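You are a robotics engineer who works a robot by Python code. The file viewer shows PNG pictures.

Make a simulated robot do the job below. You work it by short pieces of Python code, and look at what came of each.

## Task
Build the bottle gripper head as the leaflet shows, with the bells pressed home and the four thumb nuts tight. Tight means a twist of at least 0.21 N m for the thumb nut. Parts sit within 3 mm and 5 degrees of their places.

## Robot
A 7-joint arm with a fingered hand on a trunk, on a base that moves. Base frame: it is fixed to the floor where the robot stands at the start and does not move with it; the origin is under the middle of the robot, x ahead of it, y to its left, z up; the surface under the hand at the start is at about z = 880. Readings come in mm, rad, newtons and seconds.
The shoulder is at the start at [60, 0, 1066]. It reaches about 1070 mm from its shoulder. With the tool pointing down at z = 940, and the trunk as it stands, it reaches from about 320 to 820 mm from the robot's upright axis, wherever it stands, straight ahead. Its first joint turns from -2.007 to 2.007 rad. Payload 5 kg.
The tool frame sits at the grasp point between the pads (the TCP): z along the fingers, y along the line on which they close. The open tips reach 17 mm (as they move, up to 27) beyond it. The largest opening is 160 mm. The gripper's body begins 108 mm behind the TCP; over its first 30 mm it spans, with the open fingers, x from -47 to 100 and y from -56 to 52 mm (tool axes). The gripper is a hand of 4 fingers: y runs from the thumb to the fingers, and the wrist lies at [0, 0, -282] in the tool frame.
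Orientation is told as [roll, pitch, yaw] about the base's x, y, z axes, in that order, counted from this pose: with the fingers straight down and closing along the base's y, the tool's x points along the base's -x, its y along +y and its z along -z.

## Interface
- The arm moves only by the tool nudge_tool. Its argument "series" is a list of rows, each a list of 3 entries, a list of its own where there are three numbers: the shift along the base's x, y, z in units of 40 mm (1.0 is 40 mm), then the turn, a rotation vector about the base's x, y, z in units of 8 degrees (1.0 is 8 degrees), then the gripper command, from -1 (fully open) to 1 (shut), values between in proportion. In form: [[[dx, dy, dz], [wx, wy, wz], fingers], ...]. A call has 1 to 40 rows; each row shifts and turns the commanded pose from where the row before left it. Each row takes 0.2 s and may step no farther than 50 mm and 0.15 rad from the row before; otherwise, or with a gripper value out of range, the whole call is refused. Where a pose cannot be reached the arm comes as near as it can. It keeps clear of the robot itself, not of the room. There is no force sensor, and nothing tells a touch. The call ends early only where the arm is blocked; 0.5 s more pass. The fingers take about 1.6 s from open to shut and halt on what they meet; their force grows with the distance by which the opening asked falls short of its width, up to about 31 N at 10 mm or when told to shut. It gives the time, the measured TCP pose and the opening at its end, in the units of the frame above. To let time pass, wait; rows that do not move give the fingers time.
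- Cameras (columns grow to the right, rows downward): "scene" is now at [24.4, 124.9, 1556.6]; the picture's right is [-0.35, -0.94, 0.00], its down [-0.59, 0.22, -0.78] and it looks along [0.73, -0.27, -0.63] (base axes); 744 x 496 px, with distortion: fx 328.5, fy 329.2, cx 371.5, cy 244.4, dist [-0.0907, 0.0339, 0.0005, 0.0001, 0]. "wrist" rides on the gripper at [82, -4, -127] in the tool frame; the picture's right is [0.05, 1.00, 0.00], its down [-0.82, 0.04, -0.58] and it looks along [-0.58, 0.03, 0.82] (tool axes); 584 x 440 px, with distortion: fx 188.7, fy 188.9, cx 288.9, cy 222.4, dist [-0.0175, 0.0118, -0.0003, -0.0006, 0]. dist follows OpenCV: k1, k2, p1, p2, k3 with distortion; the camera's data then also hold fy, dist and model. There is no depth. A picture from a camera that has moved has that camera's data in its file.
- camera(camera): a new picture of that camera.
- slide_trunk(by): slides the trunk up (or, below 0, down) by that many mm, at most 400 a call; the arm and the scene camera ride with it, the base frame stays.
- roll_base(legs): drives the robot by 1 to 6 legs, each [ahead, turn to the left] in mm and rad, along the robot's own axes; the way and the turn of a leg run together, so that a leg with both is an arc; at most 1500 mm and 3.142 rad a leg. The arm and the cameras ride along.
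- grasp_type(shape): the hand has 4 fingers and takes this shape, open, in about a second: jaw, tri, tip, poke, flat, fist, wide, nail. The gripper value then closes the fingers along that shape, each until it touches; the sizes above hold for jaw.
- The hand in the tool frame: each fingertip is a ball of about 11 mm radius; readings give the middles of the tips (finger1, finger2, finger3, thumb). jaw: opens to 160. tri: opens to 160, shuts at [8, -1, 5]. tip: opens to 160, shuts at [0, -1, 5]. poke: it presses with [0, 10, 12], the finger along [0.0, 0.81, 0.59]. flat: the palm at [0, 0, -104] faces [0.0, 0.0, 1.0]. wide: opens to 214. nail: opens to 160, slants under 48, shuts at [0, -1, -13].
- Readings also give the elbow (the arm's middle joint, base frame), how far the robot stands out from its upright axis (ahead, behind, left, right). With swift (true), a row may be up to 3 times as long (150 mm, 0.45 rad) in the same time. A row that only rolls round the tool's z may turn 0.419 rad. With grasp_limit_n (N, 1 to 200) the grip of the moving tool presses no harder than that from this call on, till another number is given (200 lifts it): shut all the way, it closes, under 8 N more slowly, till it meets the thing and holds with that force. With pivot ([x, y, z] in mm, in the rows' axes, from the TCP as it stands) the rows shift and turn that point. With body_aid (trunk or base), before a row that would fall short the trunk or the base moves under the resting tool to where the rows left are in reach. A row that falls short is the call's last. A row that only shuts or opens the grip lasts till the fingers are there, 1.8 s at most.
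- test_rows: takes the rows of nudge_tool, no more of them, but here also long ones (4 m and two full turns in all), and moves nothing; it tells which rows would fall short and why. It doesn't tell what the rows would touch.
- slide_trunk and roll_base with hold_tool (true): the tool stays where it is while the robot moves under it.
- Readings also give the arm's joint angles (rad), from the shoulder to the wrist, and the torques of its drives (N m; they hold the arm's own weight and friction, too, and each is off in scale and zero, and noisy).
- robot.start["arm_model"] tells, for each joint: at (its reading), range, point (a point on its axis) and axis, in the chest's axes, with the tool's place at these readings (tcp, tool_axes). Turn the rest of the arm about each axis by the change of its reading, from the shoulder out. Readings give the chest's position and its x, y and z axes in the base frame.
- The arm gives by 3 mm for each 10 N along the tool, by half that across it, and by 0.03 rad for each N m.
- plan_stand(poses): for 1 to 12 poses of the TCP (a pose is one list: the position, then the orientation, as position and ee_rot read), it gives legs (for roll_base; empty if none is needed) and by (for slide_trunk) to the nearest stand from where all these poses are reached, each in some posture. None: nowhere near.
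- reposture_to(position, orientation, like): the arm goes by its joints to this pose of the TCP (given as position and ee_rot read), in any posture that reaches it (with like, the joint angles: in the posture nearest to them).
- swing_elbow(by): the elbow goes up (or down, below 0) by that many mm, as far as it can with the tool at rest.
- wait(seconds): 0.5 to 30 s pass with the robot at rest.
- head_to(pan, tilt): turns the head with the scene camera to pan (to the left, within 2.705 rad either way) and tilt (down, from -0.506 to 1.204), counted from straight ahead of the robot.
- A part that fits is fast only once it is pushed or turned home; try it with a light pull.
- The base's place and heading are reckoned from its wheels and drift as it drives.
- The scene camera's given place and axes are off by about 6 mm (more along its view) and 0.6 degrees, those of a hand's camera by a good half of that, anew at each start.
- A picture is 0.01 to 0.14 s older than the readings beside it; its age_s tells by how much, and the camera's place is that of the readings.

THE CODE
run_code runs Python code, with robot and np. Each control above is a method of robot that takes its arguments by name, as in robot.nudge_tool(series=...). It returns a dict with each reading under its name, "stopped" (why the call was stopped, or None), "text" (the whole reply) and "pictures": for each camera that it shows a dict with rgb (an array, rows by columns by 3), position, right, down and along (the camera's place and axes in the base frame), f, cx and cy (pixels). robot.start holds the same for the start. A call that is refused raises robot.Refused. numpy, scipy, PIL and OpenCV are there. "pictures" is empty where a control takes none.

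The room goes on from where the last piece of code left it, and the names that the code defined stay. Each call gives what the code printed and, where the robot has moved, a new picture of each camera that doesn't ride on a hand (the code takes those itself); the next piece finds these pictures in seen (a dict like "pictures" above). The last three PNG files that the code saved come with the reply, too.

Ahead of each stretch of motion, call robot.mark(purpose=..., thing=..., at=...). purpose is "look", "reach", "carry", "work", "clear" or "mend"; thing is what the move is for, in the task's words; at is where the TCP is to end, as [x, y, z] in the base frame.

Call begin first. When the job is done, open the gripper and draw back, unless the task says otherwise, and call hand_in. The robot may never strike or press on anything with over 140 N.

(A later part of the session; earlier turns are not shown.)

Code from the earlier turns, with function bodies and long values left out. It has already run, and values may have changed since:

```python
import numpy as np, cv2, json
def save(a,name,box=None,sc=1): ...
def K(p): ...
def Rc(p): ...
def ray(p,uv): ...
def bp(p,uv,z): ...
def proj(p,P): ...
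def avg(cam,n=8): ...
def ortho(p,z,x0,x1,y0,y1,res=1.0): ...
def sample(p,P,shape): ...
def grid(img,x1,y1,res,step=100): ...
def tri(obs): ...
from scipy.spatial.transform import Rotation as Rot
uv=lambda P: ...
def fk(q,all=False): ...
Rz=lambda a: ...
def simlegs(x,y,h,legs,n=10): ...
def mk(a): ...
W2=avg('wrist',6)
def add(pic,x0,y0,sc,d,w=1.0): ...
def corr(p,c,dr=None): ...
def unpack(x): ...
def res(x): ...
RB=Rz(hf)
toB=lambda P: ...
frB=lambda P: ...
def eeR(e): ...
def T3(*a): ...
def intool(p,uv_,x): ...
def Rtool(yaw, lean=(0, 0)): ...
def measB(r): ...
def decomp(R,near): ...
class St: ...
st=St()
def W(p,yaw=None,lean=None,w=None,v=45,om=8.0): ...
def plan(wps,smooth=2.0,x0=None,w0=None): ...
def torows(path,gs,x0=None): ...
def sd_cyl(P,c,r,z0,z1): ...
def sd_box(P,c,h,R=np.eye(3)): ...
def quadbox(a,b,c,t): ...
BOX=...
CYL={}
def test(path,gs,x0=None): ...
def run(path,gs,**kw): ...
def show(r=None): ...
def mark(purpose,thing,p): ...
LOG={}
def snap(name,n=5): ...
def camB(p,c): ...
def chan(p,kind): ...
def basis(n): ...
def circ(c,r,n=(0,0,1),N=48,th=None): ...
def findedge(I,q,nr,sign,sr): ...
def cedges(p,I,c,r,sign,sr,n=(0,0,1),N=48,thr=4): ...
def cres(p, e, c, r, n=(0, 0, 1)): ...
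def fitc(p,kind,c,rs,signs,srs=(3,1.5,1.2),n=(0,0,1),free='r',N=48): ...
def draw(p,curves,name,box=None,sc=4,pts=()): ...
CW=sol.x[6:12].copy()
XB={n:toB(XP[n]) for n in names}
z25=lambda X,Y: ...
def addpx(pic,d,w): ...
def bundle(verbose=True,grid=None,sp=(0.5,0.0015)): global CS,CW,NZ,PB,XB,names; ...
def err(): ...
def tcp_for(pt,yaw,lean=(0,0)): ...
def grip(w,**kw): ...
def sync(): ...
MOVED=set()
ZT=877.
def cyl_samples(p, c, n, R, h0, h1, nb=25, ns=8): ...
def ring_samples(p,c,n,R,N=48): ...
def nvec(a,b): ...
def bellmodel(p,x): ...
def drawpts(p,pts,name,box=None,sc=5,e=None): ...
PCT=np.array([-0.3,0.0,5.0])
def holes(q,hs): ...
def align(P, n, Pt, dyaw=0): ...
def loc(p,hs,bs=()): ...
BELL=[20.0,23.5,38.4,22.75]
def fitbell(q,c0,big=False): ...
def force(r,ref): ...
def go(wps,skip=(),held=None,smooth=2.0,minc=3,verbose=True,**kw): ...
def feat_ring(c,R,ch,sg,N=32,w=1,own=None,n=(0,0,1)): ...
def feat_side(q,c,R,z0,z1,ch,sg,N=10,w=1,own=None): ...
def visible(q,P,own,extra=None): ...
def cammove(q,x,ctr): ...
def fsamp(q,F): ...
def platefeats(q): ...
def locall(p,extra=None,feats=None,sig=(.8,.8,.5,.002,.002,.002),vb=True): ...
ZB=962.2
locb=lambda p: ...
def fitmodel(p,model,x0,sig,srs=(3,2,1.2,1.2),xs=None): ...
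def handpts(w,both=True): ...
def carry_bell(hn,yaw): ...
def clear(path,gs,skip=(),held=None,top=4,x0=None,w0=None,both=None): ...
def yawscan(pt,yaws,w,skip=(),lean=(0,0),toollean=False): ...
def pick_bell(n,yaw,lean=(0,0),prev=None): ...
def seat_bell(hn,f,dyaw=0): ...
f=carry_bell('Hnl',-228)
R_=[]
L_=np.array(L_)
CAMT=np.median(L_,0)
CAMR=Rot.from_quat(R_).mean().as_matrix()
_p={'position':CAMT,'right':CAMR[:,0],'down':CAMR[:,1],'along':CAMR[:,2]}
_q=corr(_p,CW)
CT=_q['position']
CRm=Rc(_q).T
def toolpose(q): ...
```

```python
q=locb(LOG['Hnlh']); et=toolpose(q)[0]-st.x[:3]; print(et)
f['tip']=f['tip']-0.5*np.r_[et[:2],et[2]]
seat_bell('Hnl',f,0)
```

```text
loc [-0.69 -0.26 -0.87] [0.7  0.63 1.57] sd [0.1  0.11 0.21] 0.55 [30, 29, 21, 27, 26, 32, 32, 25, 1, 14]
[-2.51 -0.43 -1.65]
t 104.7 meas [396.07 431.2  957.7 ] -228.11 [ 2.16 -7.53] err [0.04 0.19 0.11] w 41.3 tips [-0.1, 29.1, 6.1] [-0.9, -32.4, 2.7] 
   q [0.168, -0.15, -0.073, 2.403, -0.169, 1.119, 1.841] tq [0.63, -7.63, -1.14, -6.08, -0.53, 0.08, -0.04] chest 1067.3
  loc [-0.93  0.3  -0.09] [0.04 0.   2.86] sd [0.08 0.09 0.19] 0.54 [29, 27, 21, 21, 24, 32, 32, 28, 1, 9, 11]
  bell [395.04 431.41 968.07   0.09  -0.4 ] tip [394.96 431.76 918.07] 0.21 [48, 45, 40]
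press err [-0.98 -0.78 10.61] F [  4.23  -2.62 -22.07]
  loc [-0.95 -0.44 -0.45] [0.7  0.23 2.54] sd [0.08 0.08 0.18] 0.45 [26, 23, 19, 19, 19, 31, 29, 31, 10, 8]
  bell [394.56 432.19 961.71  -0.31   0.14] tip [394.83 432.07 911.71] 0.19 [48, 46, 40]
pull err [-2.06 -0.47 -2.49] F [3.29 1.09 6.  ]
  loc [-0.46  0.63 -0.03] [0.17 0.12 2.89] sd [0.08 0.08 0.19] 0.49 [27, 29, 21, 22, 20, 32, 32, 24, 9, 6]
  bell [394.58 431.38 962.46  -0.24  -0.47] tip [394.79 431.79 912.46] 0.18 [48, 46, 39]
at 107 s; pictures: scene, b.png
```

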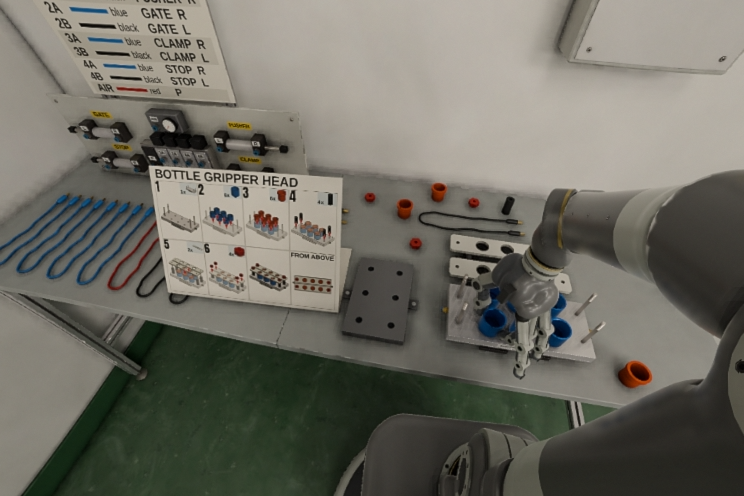

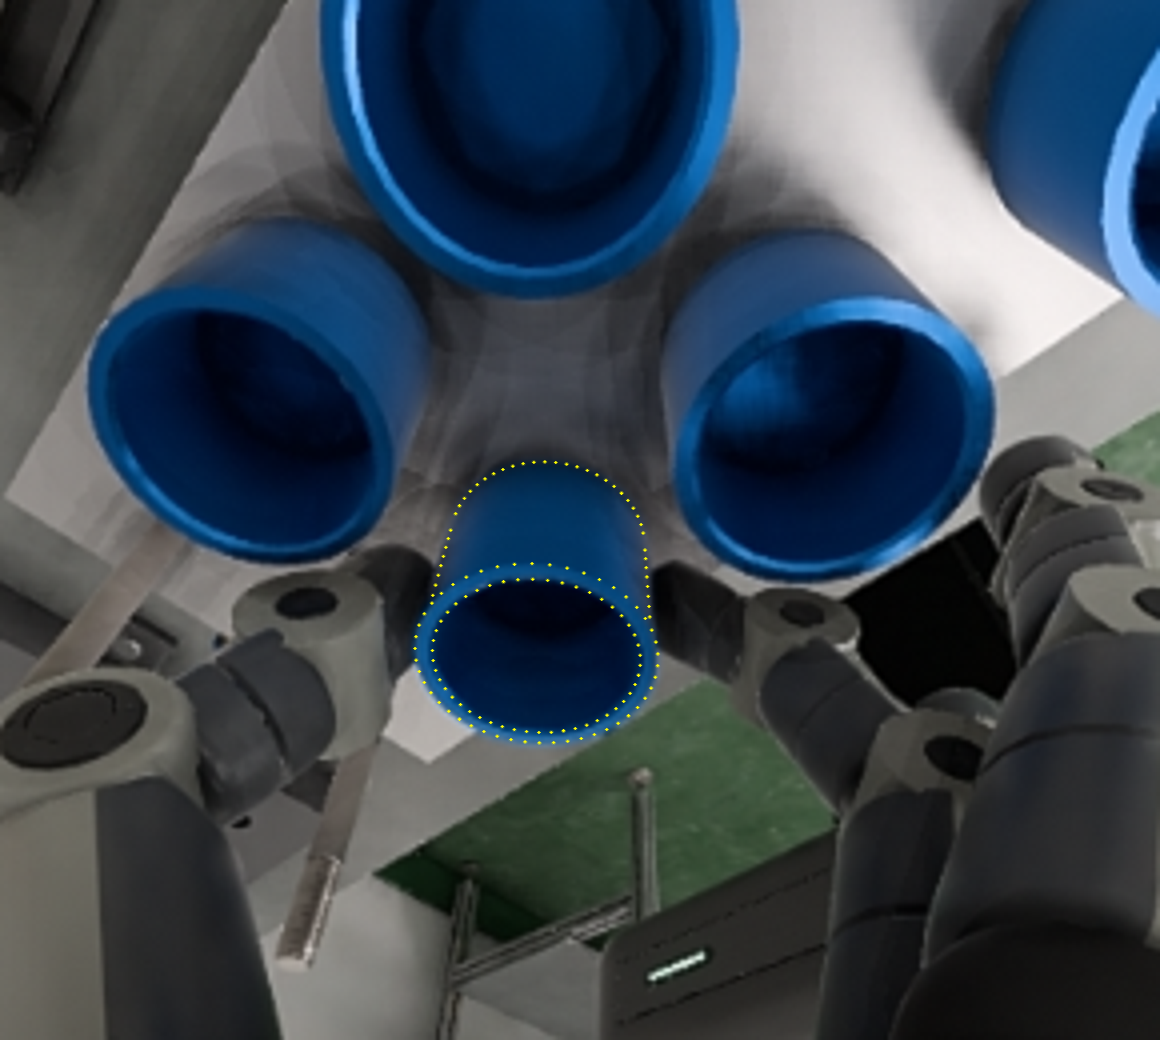

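```python
def linermodel(p,x):
    c=x[:3]; n=nvec(x[3],x[4]); Ri,Ro,Hf,Rb,H=x[5:10]
    return [ring_samples(p,c,n,Ri)+('R',1,1),ring_samples(p,c,n,Ro)+('red',-1,1),cyl_samples(p,c,n,Ro,1,Hf,nb=15,ns=3)+('red',-1,.4),cyl_samples(p,c,n,Rb,Hf+14,H,ns=5)+('red',-1,1)]
e=1e-3
tmp={k:CYL.pop(k) for k in('iHnr','iHnm','iHnl')}; q=locb(LOG['Hnrh']); CYL.update(tmp)
f=fitmodel(q,linermodel,np.r_[XB['L4'],0,0,16,22,8,18,39],[3,3,.5,e,e,2,2,3,2,3],srs=(5,3,2,1.2)); print(f['x'],f['sd'],f['rms'],f['n'])
drawpts(q,f['pts'],'a.png',(400,70,520,170),10)
for k,ns in(('B1h',['L2','L1']),('Hflr',['L2','L1']),('Hfrh',['L3']),('W1',['L4','L5'])):
    q=PB[k] if k in PB else camB(LOG[k],CW)
    for n in ns:
        g=fitmodel(q,linermodel,np.r_[XB[n],0,0,f['x'][5:]],[5,5,.5,e,e,1,1,2,1,2],srs=(3,2,1.2)); print(k,n,g['x'],XB[n],round(g['rms'],2))
        if k=='Hflr' and n=='L2': drawpts(q,g['pts'],'b.png',(10,240,160,380),8)
```

```text
loc [-0.94  0.34 -0.02] [-1.24  0.1   0.49] sd [0.1  0.12 0.29] 0.45 [18, 21, 18, 29, 30, 31, 16, 12, 7]
[344.16 136.22 916.3    0.    -0.    17.51  22.71   0.5   18.72  39.29] [0.31 0.3  0.49 0.   0.   0.06 0.08 0.45 0.11 0.31] 0.11405969136926782 [48, 48, 21, 34]
B1h L2 [748.13 647.63 916.27   0.    -0.    17.56  22.65   1.77  18.6   40.57] [747.53 641.83 916.14] 0.12
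B1h L1 [808.91 888.77 916.64   0.    -0.    16.83  22.78   5.95  18.39  40.66] [807.2  880.69 916.35] 0.15
Hflr L2 [750.17 647.16 916.31  -0.    -0.    17.6   22.88   1.76  18.67  40.91] [747.53 641.83 916.14] 0.14
Hflr L1 [811.7  888.65 916.73  -0.    -0.    17.02  22.99   6.04  18.35  40.84] [807.2  880.69 916.35] 0.2
Hfrh L3 [843.31 555.62 916.62  -0.    -0.    17.59  22.6    6.7   18.4   40.89] [837.28 548.76 916.35] 0.19
W1 L4 [345.38 137.29 916.25  -0.    -0.    17.39  22.46   0.5   18.72  39.29] [345.08 136.83 916.26] 0.07
W1 L5 [709.74  92.82 916.42  -0.     0.    17.39  22.63   0.34  18.59  39.51] [707.24  92.27 916.4 ] 0.11
at 107 s; pictures: a.png, b.png
```

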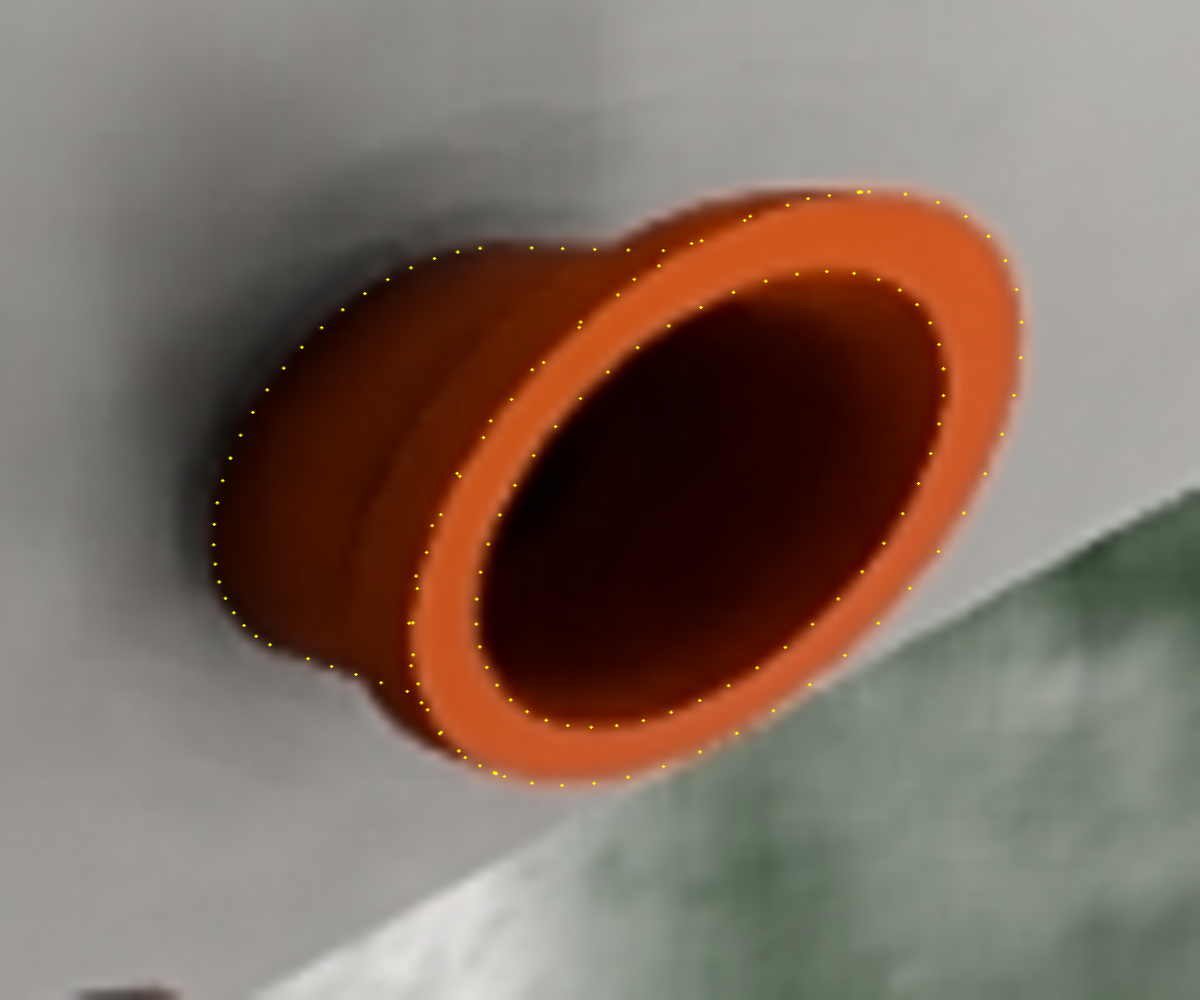

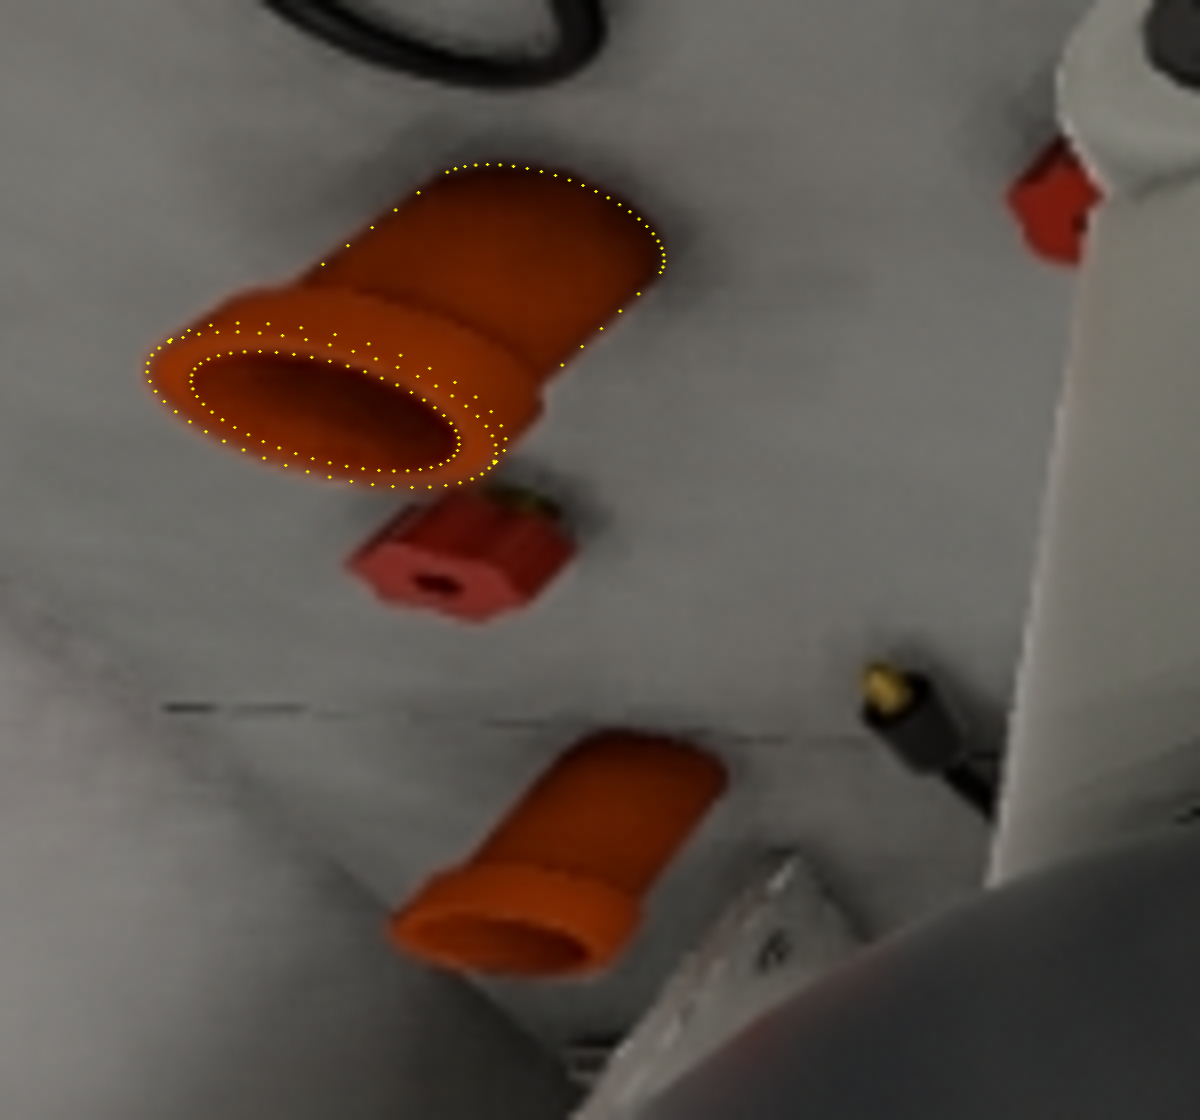

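```python
def toolcam(p,c):
    a=dict(p); b=corr(_p,c)
    for k in('position','right','down','along'): a[k]=b[k]
    return a
def ballpts(q,C,R,N=40):
    d=C-q['position']; L=np.linalg.norm(d); return circ(C-d*(R/L)**2,R*np.sqrt(1-(R/L)**2),d/L,N)
for i,(k,pp) in enumerate((('A2',LOG['A2']),('W2',dict(W2,r=dict(fingertips=[[30,90.3,6],[0,90.3,6],[-30,90.3,6],[0,-92.7,4.3]]))))):
    q=toolcam(pp,CW); T=np.array(pp['r']['fingertips'])
    drawpts(q,np.vstack([proj(q,ballpts(q,t,11)) for t in T]),'ab'[i]+'.png',(170,160,420,250) if i==0 else (130,150,450,260),6 if i==0 else 4.7)
print(CT)
```

```text
[  85.11   -1.16 -129.38]
at 107 s; pictures: a.png, b.png
```

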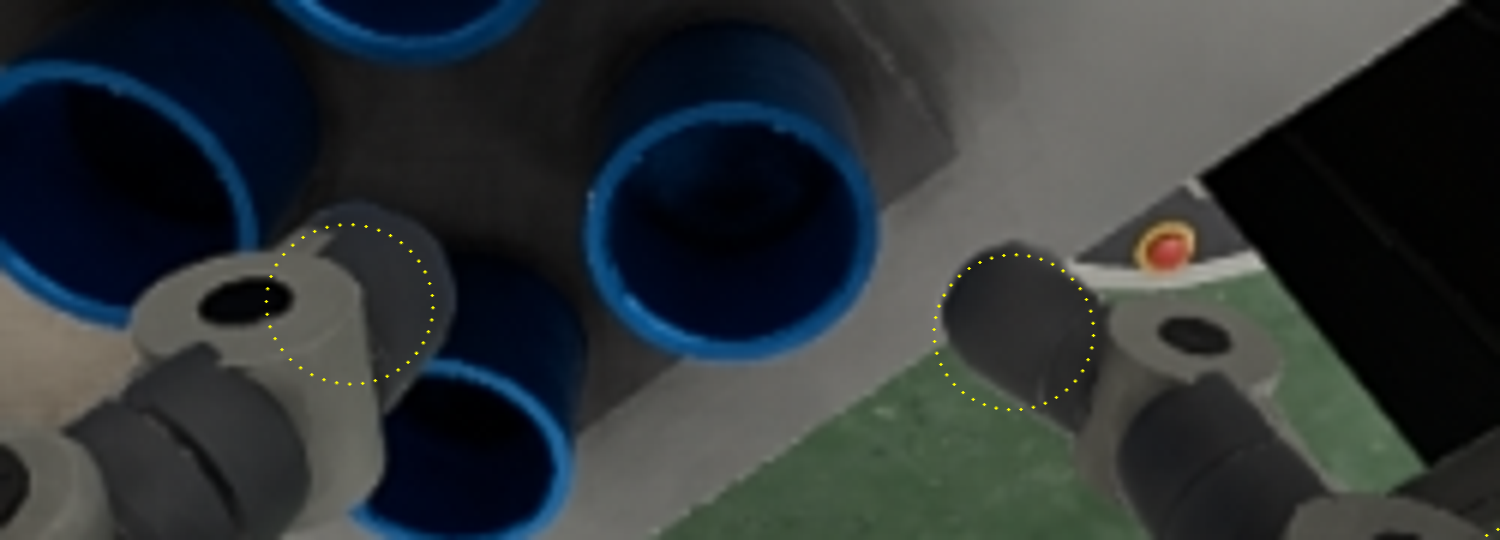

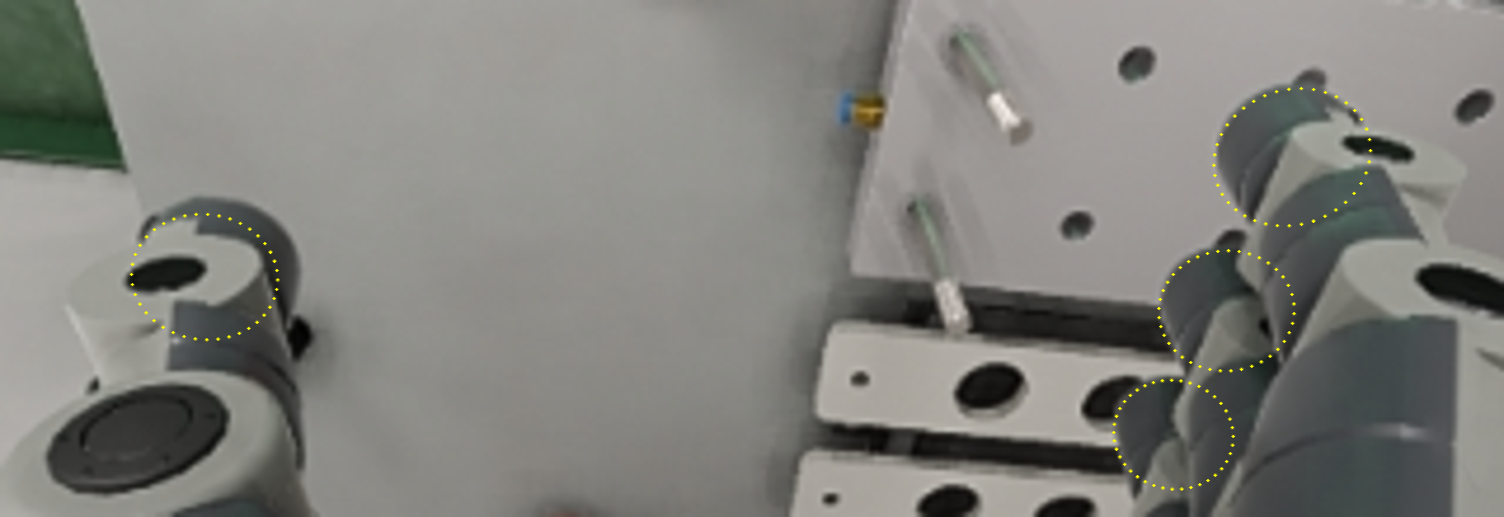

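```python
_h=handpts
_HC2={}
def handpts(w,both=True):
    key=(round(w),both)
    if key not in _HC2:
        H=_h(w,both).copy(); m=(H[:,0]==0)&(H[:,1]<0)&(H[:,2]>-15); H[m,3]=13.3; _HC2[key]=H
    return _HC2[key]
XB['L2'][:]=[747,643.5,917]; XB['L3'][:]=[839,551,917]; XB['L1'][:]=[808,884,917]; XB['L5'][:]=[708.5,92.5,917]; XB['L4'][:]=[344.5,136.5,917]; XB['L6'][:]=[780,-25,917]
for n in['L1','L2','L3','L4','L5','L6']: CYL[n]=[XB[n][:2].copy(),22.7,ZT,917.]
BOX['wall'][0][0]=897+55
keep=dict(CYL)
for h,ys,l in[('Hnr',range(-240,-205,5),(0,0)),('Hnm',range(-240,-205,5),(0,0)),('Hnl',range(-240,-205,5),(0,0)),('Hfr',range(-150,-115,5),(17,0)),('Hfm',range(-60,-25,5),(-10,0)),('Hfl',range(-60,-25,5),(-17,0)),('Hfl',range(-150,-115,5),(-17,0))]:
    print(h,yawscan(np.r_[XB[h][:2],967],ys,58,skip=('i'+h,'l'+h),lean=l,toollean=True)); CYL['l'+h]=[XB[h][:2],22.7,961,972]
CYL.clear(); CYL.update(keep)
for n,ys,l in[('L4',range(-260,-190,10),(0,0)),('L5',range(-260,-190,10),(0,0)),('L2',range(-260,-190,10),(0,0)),('L6',range(-240,-180,10),(17,0)),('L3',range(-40,30,10),(-10,0)),('L1',range(20,90,10),(-17,0))]:
    print(n,yawscan(XB[n]-[0,0,5],ys,62,skip=(n,),lean=l,toollean=True))
```

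```text
Hnr -240:0iHfr -235:3iHfr -230:6iHfr -225:9iHnm -220:6iHnm -215:2iHnm -210:-1iHnm
Hnm -240:0iHfm -235:3iHfm -230:7iHfm -225:9iHnl -220:6iHnl -215:2lHnr -210:-2lHnr
Hnl -240:0iHfl -235:3iHfl -230:7iHfl -225:10lHnm -220:6lHnm -215:2lHnm -210:-2lHnm
Hfr -150:0Tfr -145:1Tfr -140:2Tfr -135:5Tfr -130:3lHnr -125:-1lHnr -120:-4lHnr
Hfm -60:-2lHnm -55:1lHnm -50:5lHnm -45:9lHnm -40:5lHfr -35:2lHfr -30:-2lHfr
Hfl -60:-3lHnl -55:0lHnl -50:4lHnl -45:3Tfl -40:1Tfl -35:1Tfl -30:-1lHfm
Hfl -150:2lHfm -145:6iHfm -140:9iHfm -135:9lHnl -130:6lHnl -125:2lHnl -120:-1lHnl
L4 -260:23bench -250:23bench -240:23bench -230:23bench -220:23bench -210:22plate -200:19plate
L5 -260:23bench -250:23bench -240:23bench -230:23bench -220:23bench -210:15S3 -200:9S3
L2 -260:13N2 -250:21N2 -240:13N2 -230:11N2 -220:16N2 -210:23bench -200:23bench
L6 -240:15bench -230:15bench -220:15bench -210:15bench -200:19bench -190:23bench
L3 -40:-53wall -30:-38wall -20:-20wall -10:-0wall 0:18wall 10:9L2 20:-9L2
L1 20:-23panel 30:-23panelparts 40:-18panelparts 50:-4panelparts 60:-1S1 70:-13S1 80:-8S1
at 107 s; pictures: none, as the robot has not moved
```

```python
LIN=[17.5,22.65,9.5,18.55,40.0]
def linermodel(p,x):
    c=x[:3]; n=nvec(x[3],x[4]); Ri,Ro,Hf,Rb,H=x[5:10]
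    return [ring_samples(p,c,n,Ri)+('R',1,1),ring_samples(p,c,n,Ro)+('red',-1,1),cyl_samples(p,c,n,Rb,Hf+10,H,ns=5)+('red',-1,1.3)]
def avgpose(p):
    # camera from the mean of the two pose readings
    q=camB(p,CW); pm,Rm=measB(p['r']); q['position']=(q['position']+pm+Rm@CT)/2; return q
def see_liner(n,name,zs=1.0):
    p=snap(name,3); q=avgpose(p); f=fitmodel(q,linermodel,np.r_[XB[n],0,0,LIN],[6,6,zs,e,e,.2,.1,e,.1,.4],srs=(6,4,2,1.2,1.2))
    print('  liner',f['x'][:3],'was',XB[n],f['x'][5:],round(f['rms'],2),f['n']); drawpts(q,f['pts'],'a.png',None,2.5); XB[n]=f['x'][:3].copy(); CYL[n][0]=XB[n][:2].copy(); return f
e=1e-3
x=st.x[:3].copy(); mark("clear","bell",x+[0,0,70]); grip(60)
g=tcp_for(XB['L4']-[0,0,5],-225); mark("reach","liner",g)
go([W(x+[0,0,30],v=25),W([x[0]+12,x[1]-10,1036],v=40),W([395,250,1040],-225,(0,0),64),W([g[0],g[1]+10,1010]),W(g+[0,0,35],v=30)],skip=('iHnl',))
show(); f=see_liner('L4','L4p',2)
```

```text
rows 13 [('iHfl', (5.2, 0, [0.0, -45.0, -2.0])), ('Tnr', (7.0, 8, [0.0, -44.0, 4.0])), ('iHnm', (9.4, 0, [0.0, 50.0, -7.0]))]
t 111.4 meas [341.41 132.64 953.2 ] -225.09 [-0.   -0.32] err [-3.3  -3.65  1.2 ] w 63.0 tips [0.0, 41.7, 6.3] [0.2, -43.5, 4.5] 
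   q [0.497, 0.091, -0.503, 2.162, -0.225, 1.059, 1.089] tq [-0.86, -12.67, -1.05, -7.66, -0.3, -0.02, 0.05] chest 1066.4
  liner [345.37 137.47 916.96] was [344.5 136.5 917. ] [17.42 22.62  9.5  18.62 39.81] 0.12 [48, 47, 35]
at 111 s; pictures: scene, a.png
```

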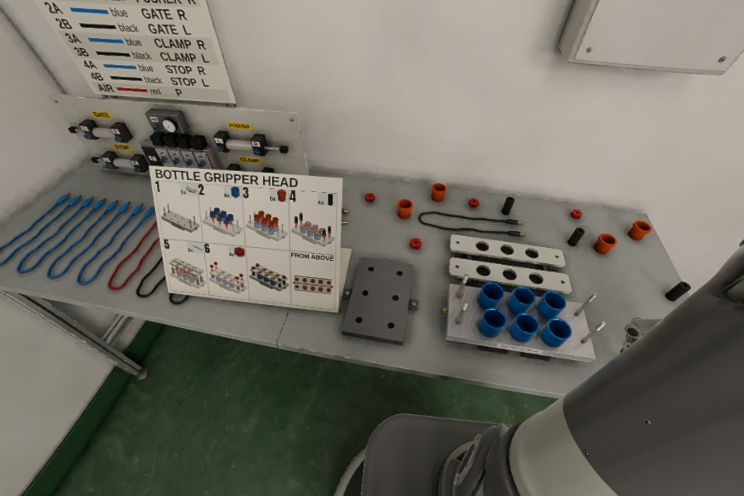

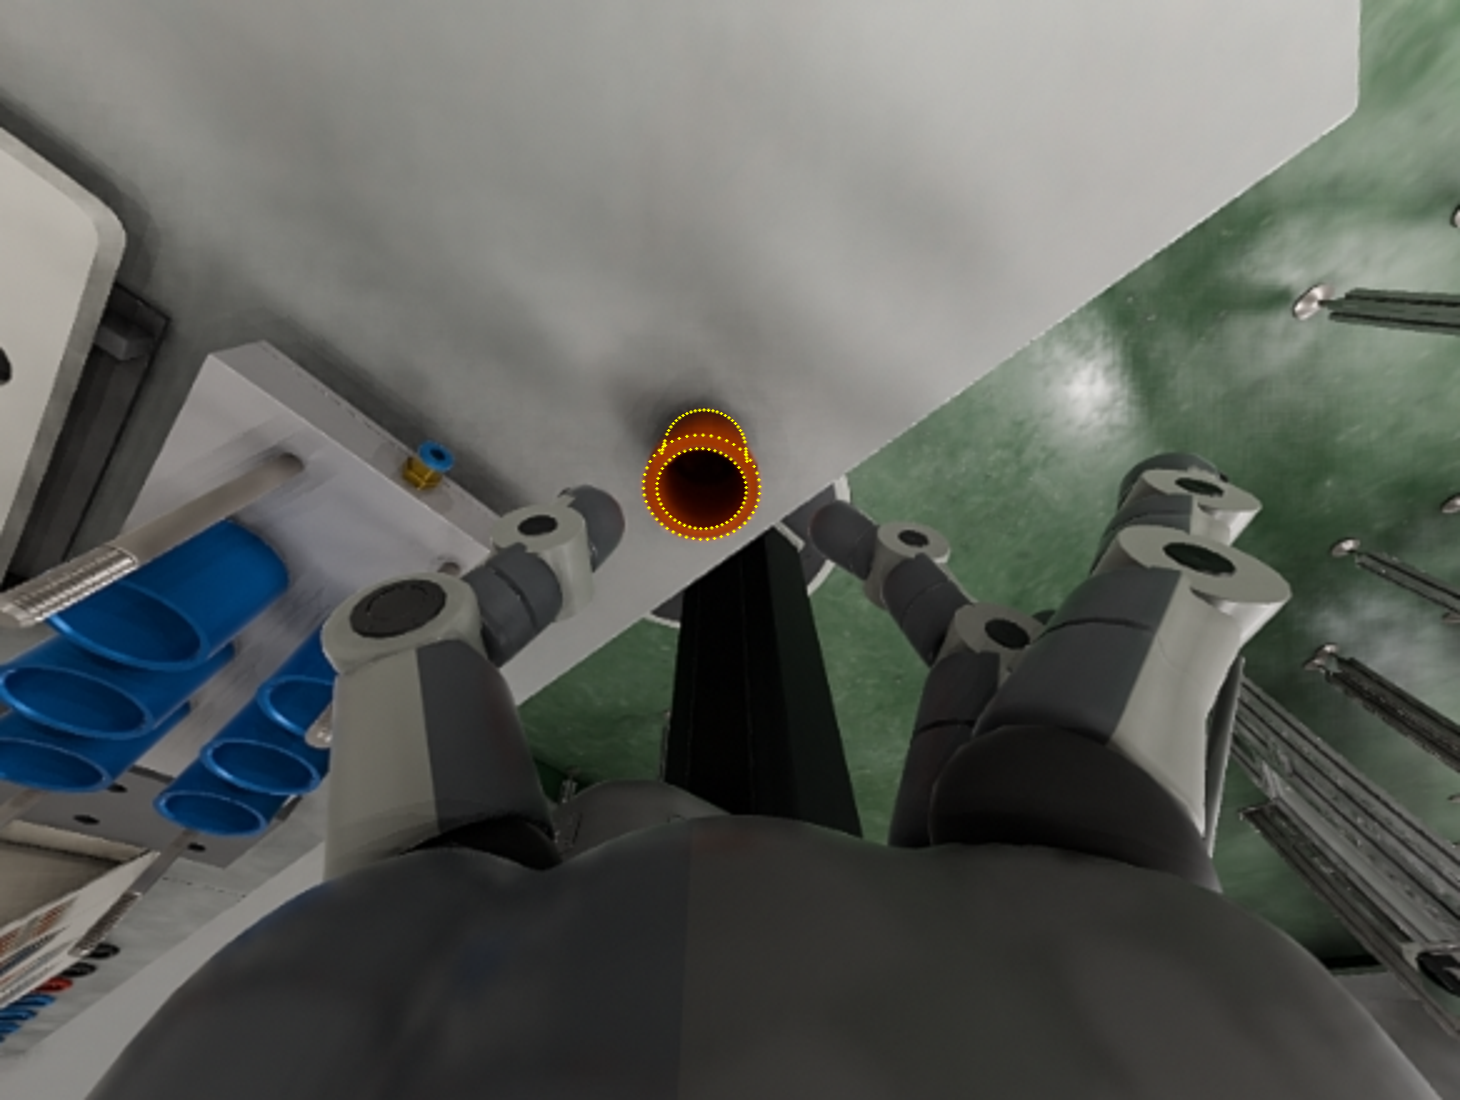

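```python
def pinch_liner(n):
    g=tcp_for(XB[n]-[0,0,5],st.x[3],st.x[4:])-np.r_[0.4*err()[:2],0]
    go([W(g+[0,0,8],v=16),W(g,v=6)],skip=(n,),smooth=1); show()
    f=see_liner(n,n+'o',.7); pm,Rm=measB(st.r); d=XB[n]-[0,0,5]-(toolpose(avgpose(LOG[n+'o']))[0]+Rm@PCT); print('  off',d)
    if np.hypot(*d[:2])>2.2 or abs(d[2])>2: go([W(st.x[:3]+d*.8,v=5)],smooth=0,skip=(n,),verbose=False); show()
    grip(0,grasp_limit_n=16); show(); MOVED.add(n); del CYL[n]
def fitliner(q,c0,big=False):
    f=fitmodel(q,linermodel,np.r_[c0,0,0,LIN],[3,3,3,5,5,.15,.1,e,.1,.2],srs=(5,3,2,1.2,1.2) if big else (3,2,1.2,1.2))
    f['c']=f['x'][:3]; f['ax']=nvec(*f['x'][3:5]); f['tip']=f['c']-40*f['ax']; print('  liner',f['x'][:5],'bottom',f['tip'],round(f['rms'],2),f['n']); return f
pinch_liner('L4')
p=snap('L4c',3); q=avgpose(p); f=fitliner(q,XB['L4'],True); drawpts(q,f['pts'],'a.png',(190,120,400,300),6)
```

```text
rows 4 [('bench', (22.7, 3, [0.0, -44.0, 4.0])), ('plate', (27.0, 3, [0.0, -55.0, -23.0])), ('Tnr', (33.5, 3, [0.0, -67.0, -51.0]))]
t 112.7 meas [346.57 137.81 916.7 ] -225.09 [-0.08 -0.24] err [-0.33 -0.9  -0.26] w 63.0 tips [0.0, 41.7, 6.3] [0.2, -43.5, 4.5] 
   q [0.499, 0.152, -0.492, 2.206, -0.147, 0.942, 1.1] tq [0.08, -13.05, -1.78, -7.2, -0.09, -0.03, -0.08] chest 1066.4
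  liner [345.88 137.56 917.09] was [345.37 137.47 916.96] [17.52 22.57  9.5  18.68 39.87] 0.1 [48, 40, 35]
  off [-0.53 -0.82  0.68]
t 114.4 meas [346.58 137.67 916.8 ] -225.09 [-0.08 -0.24] err [-0.33 -1.05 -0.16] w 39.4 tips [-0.3, 28.0, 4.8] [0.1, -30.9, 3.2] 
   q [0.499, 0.152, -0.492, 2.206, -0.147, 0.942, 1.1] tq [-0.22, -13.37, -1.43, -7.49, -0.18, 0.06, -0.04] chest 1066.4
  liner [346.11 136.05 921.71   3.47   2.52] bottom [343.7  134.3  881.82] 0.11 [46, 40, 35]
at 114 s; pictures: scene, a.png
```

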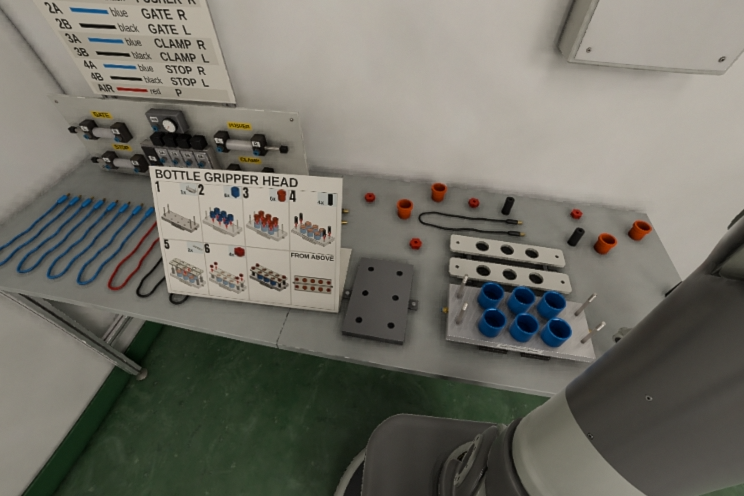

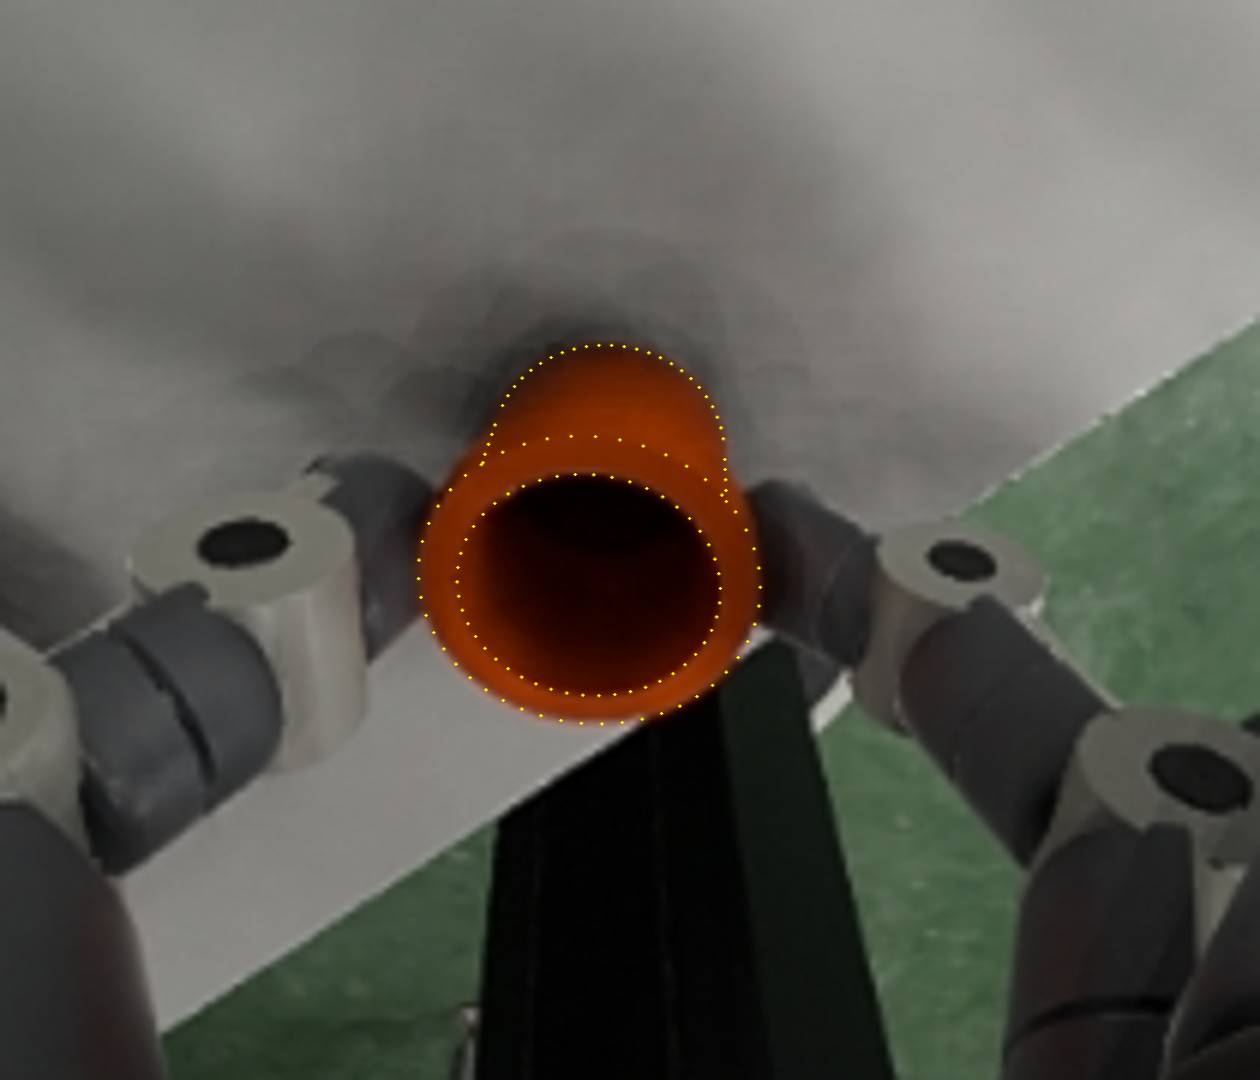

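```python
def inhand(q,f):
    pm,Rm=toolpose(q); st.hc=Rm.T@(f['c']-pm); st.hn=Rm.T@f['ax']; print('  in hand',st.hc,st.hn)
def pose_for(c,yaw):
    # tool pose that puts the held part upright with its top middle at c
    l=np.zeros(2)
    for i in range(8):
        n=Rtool(yaw,l)@st.hn; l=l-np.degrees(np.arctan2(n[:2],n[2]))
    return np.array(c)-Rtool(yaw,l)@st.hc,l
def held_cyl(R,h0,h1,w):
    S=[]; e1,e2=basis(st.hn); rr=min(R,7)
    for h in np.linspace(h0+rr,h1-rr,3):
        if R<=7.01: S.append(np.r_[st.hc-st.hn*h,rr])
        else:
            for t in np.linspace(0,2*np.pi,8,endpoint=False): S.append(np.r_[st.hc-st.hn*h+(R-rr)*(np.cos(t)*e1+np.sin(t)*e2),rr])
    return (w,np.array(S))
def platefeats(q):
    Fs=[]
    for n in['Hnl','Hnm','Hnr','Hfl','Hfm','Hfr']:
        if 'l'+n not in CYL: c=np.r_[XB[n][:2],ZB]; Fs+=[feat_ring(c,23.45,'blue',-1,32,.5,'i'+n),feat_ring(c,19.8,'blue',1,32,.3,'i'+n)]
        else: c=LS[n]; Fs+=[feat_ring(c,22.6,'red',-1,32,.5,('i'+n,'l'+n)),feat_ring(c,17.5,'R',1,32,.5,('i'+n,'l'+n))]
    for n in['Tnl','Tnr','Tfl','Tfr']: Fs.append(feat_side(q,XB[n],4.0,*((930,972) if 's'+n not in CYL else (978,996)),'gray',0,8,.6,n))
    return Fs
LS={}
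XLIN=np.array([[0,0,0,27],[0,0,15,24],[0,0,25,23.]])
def hover_liner(hn):
    p=snap('l'+hn+'h',4); q=locall(p,XLIN); pm,Rm=toolpose(q); f=fitliner(q,pm+Rm@st.hc,True); inhand(q,f); f['et']=pm-st.x[:3]; print('  target',XB[hn][:2],'et',f['et'])
    drawpts(q,np.vstack([q['pts'],f['pts']]),'a.png',None,2.5); return f
inhand(q,f)
g,l=pose_for(np.r_[XB['Hnr'][:2],962+40+9],-226); print(g,l); x=st.x[:3].copy()
mark("carry","liner",g-[0,0,39])
go([W(x+[0,0,30],v=20),W([x[0]+15,x[1]+10,1055],v=42),W([g[0]+8,g[1]-8,1058],-226,l,v=38),W(g+[0,0,15],v=22),W(g,v=10)],held=held_cyl(19,0,40,45),skip=('bench',))
show(); f=hover_liner('Hnr')
```

```text
in hand [ 0.97  1.71 -5.22] [ 0.01 -0.08 -1.  ]
[ 393.05  305.58 1005.92] [-3.5  -2.75]
rows 14 [('iHnr', (9.5, 13, [-11.0, 4.0, 28.0])), ('Tnr', (17.9, 7, [1.0, -8.0, 29.0])), ('iHfr', (25.9, 13, [9.0, -4.0, 28.0]))]
t 117.5 meas [ 391.08  304.58 1003.4 ] -225.87 [-3.4  -2.66] err [-1.97 -1.   -2.52] w 37.3 tips [0.6, 29.7, 5.7] [-0.7, -30.2, 3.9] 
   q [0.307, -0.208, -0.246, 2.309, -0.3, 1.178, 1.539] tq [0.08, -8.17, 0.13, -8.46, 0.03, -0.01, -0.07] chest 1066.4
  loc [-1.15 -0.74 -0.36] [-1.82  0.89 -0.02] sd [0.15 0.14 0.29] 0.4 [5, 10, 7, 12, 18, 27, 32, 29, 32, 16, 14]
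  liner [ 391.33  302.86 1009.75   -0.33    0.6 ] bottom [391.56 302.44 969.75] 0.1 [48, 38, 35]
  in hand [ 1.44  1.67 -4.76] [-0.   -0.08 -1.  ]
  target [392.18 303.45] et [-1.25 -0.32 -0.81]
at 118 s; pictures: scene, a.png
```

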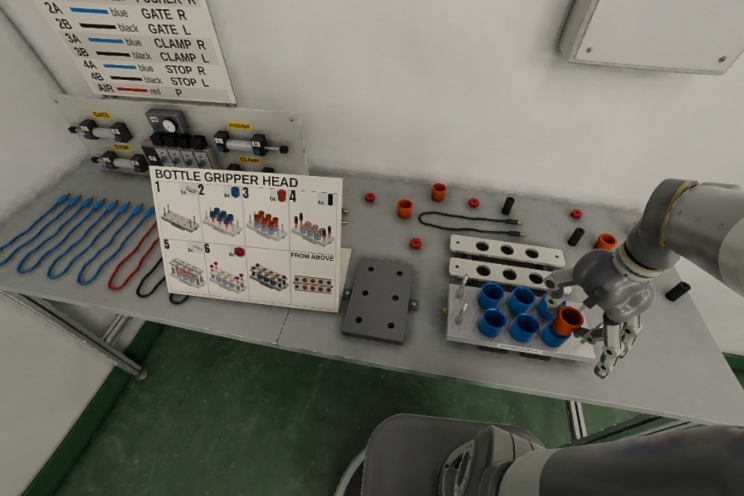

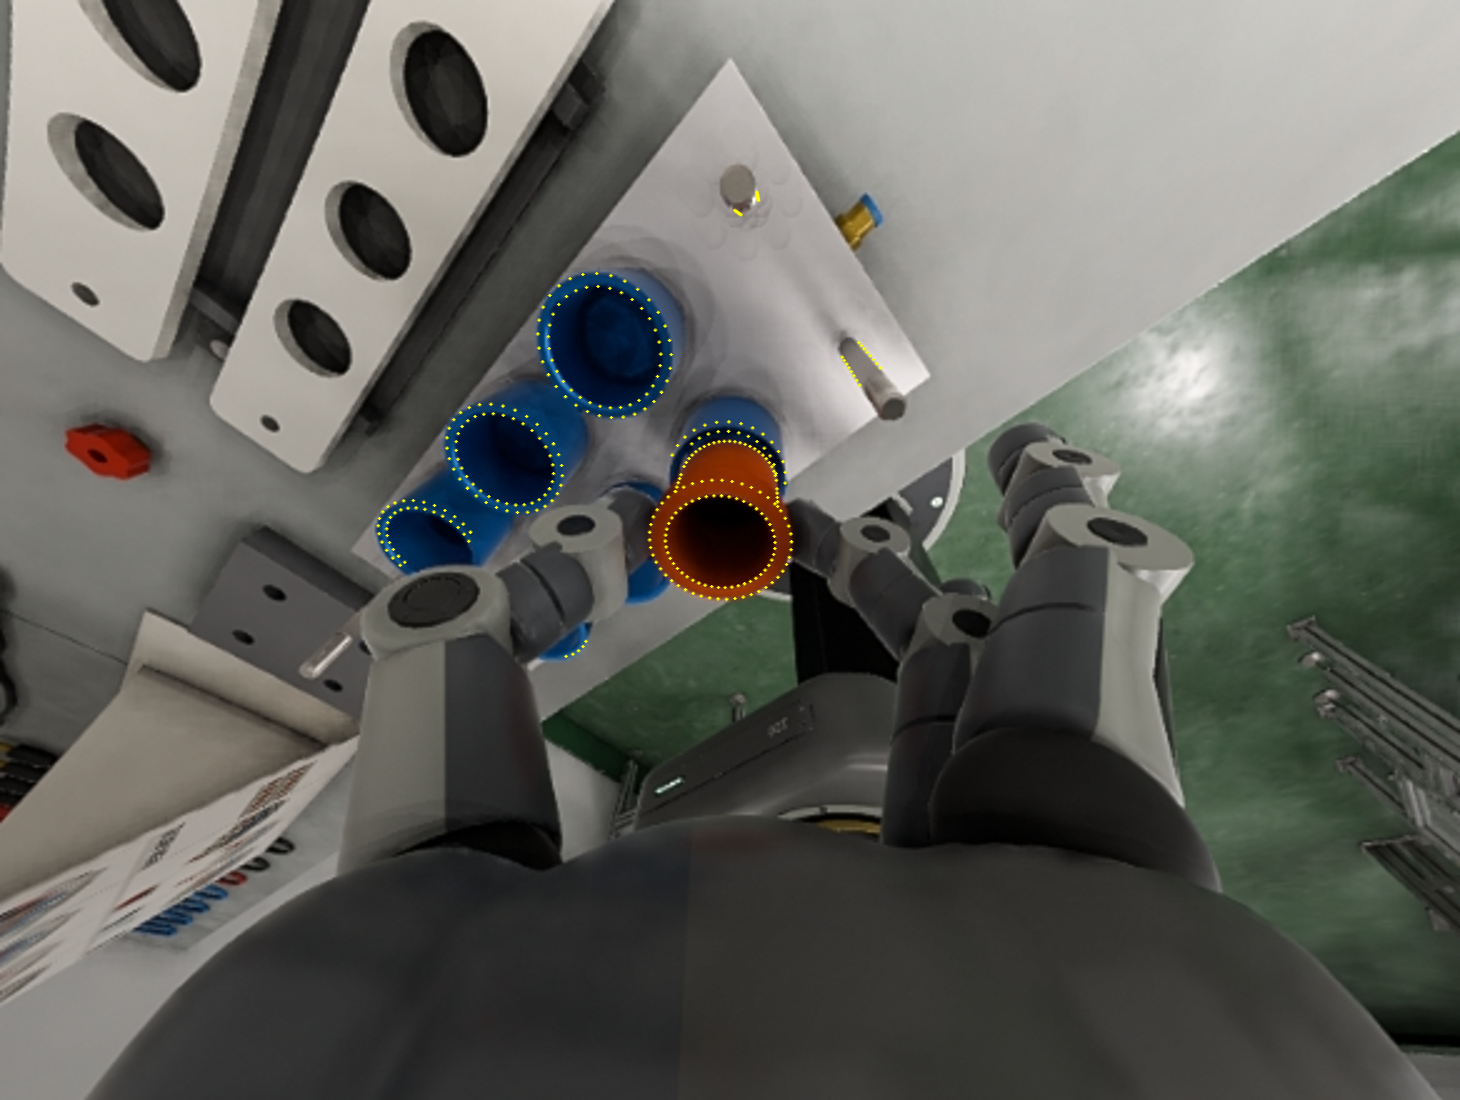

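```python
def enter_liner(hn,f,ztop=975):
    h=XB[hn]; P=f['tip']-0.5*f['et']*[1,1,2]; g,y,l=align(P,f['ax'],[h[0],h[1],964]); z0=g[2]-(964+40-972)
    pa,ga=plan([W(g,y,l,v=5),W(g-[0,0,10],v=5)],smooth=1); run(pa,ga); show()
    if err()[2]>2.6: raise RuntimeError('on the rim')
    pa,ga=plan([W([g[0],g[1],z0+ztop-972],v=8)],smooth=1); run(pa,ga); show()
    p=snap('l'+hn+'i',3); q=locall(p,XLIN); pm,Rm=toolpose(q); f=fitmodel(q,lambda p,x: linermodel(p,x)[:2],np.r_[pm+Rm@st.hc,0,0,LIN],[3,3,2,2,2,.1,.1,e,e,e],srs=(3,2,1.2,1.2))
    print('  top',f['x'][:5],'hole',h[:2]); drawpts(q,np.vstack([q['pts'],f['pts']]),'b.png',(150,60,440,320),4); return f
f=enter_liner('Hnr',f,972)
```

```text
t 118.8 meas [391.   306.56 986.5 ] -225.94 [-3.29 -3.03] err [-2.25  0.5  -2.88] w 37.5 tips [0.2, 27.9, 6.3] [-0.7, -30.2, 3.9] 
   q [0.309, -0.182, -0.255, 2.337, -0.267, 1.121, 1.539] tq [-0.44, -7.81, 0.29, -8.17, 0.09, 0.02, -0.01] chest 1066.4
t 120.0 meas [390.31 302.85 977.5 ] -225.83 [-2.75 -2.67] err [-2.93 -3.21 10.12] w 40.5 tips [0.1, 25.1, 2.0] [0.1, -29.0, 2.7] 
   q [0.312, -0.159, -0.255, 2.346, -0.265, 1.091, 1.552] tq [-2.1, -1.83, 1.89, -3.62, 1.41, -0.76, 0.08] chest 1066.9
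  loc [-1.23  0.28  0.11] [-1.04 -0.28  0.34] sd [0.13 0.12 0.25] 0.45 [7, 7, 11, 14, 2, 14, 15, 18, 26, 28, 32, 16, 5]
  top [390.74 300.41 988.11  -1.03  -5.6 ] hole [392.18 303.45]
at 120 s; pictures: scene, b.png
```

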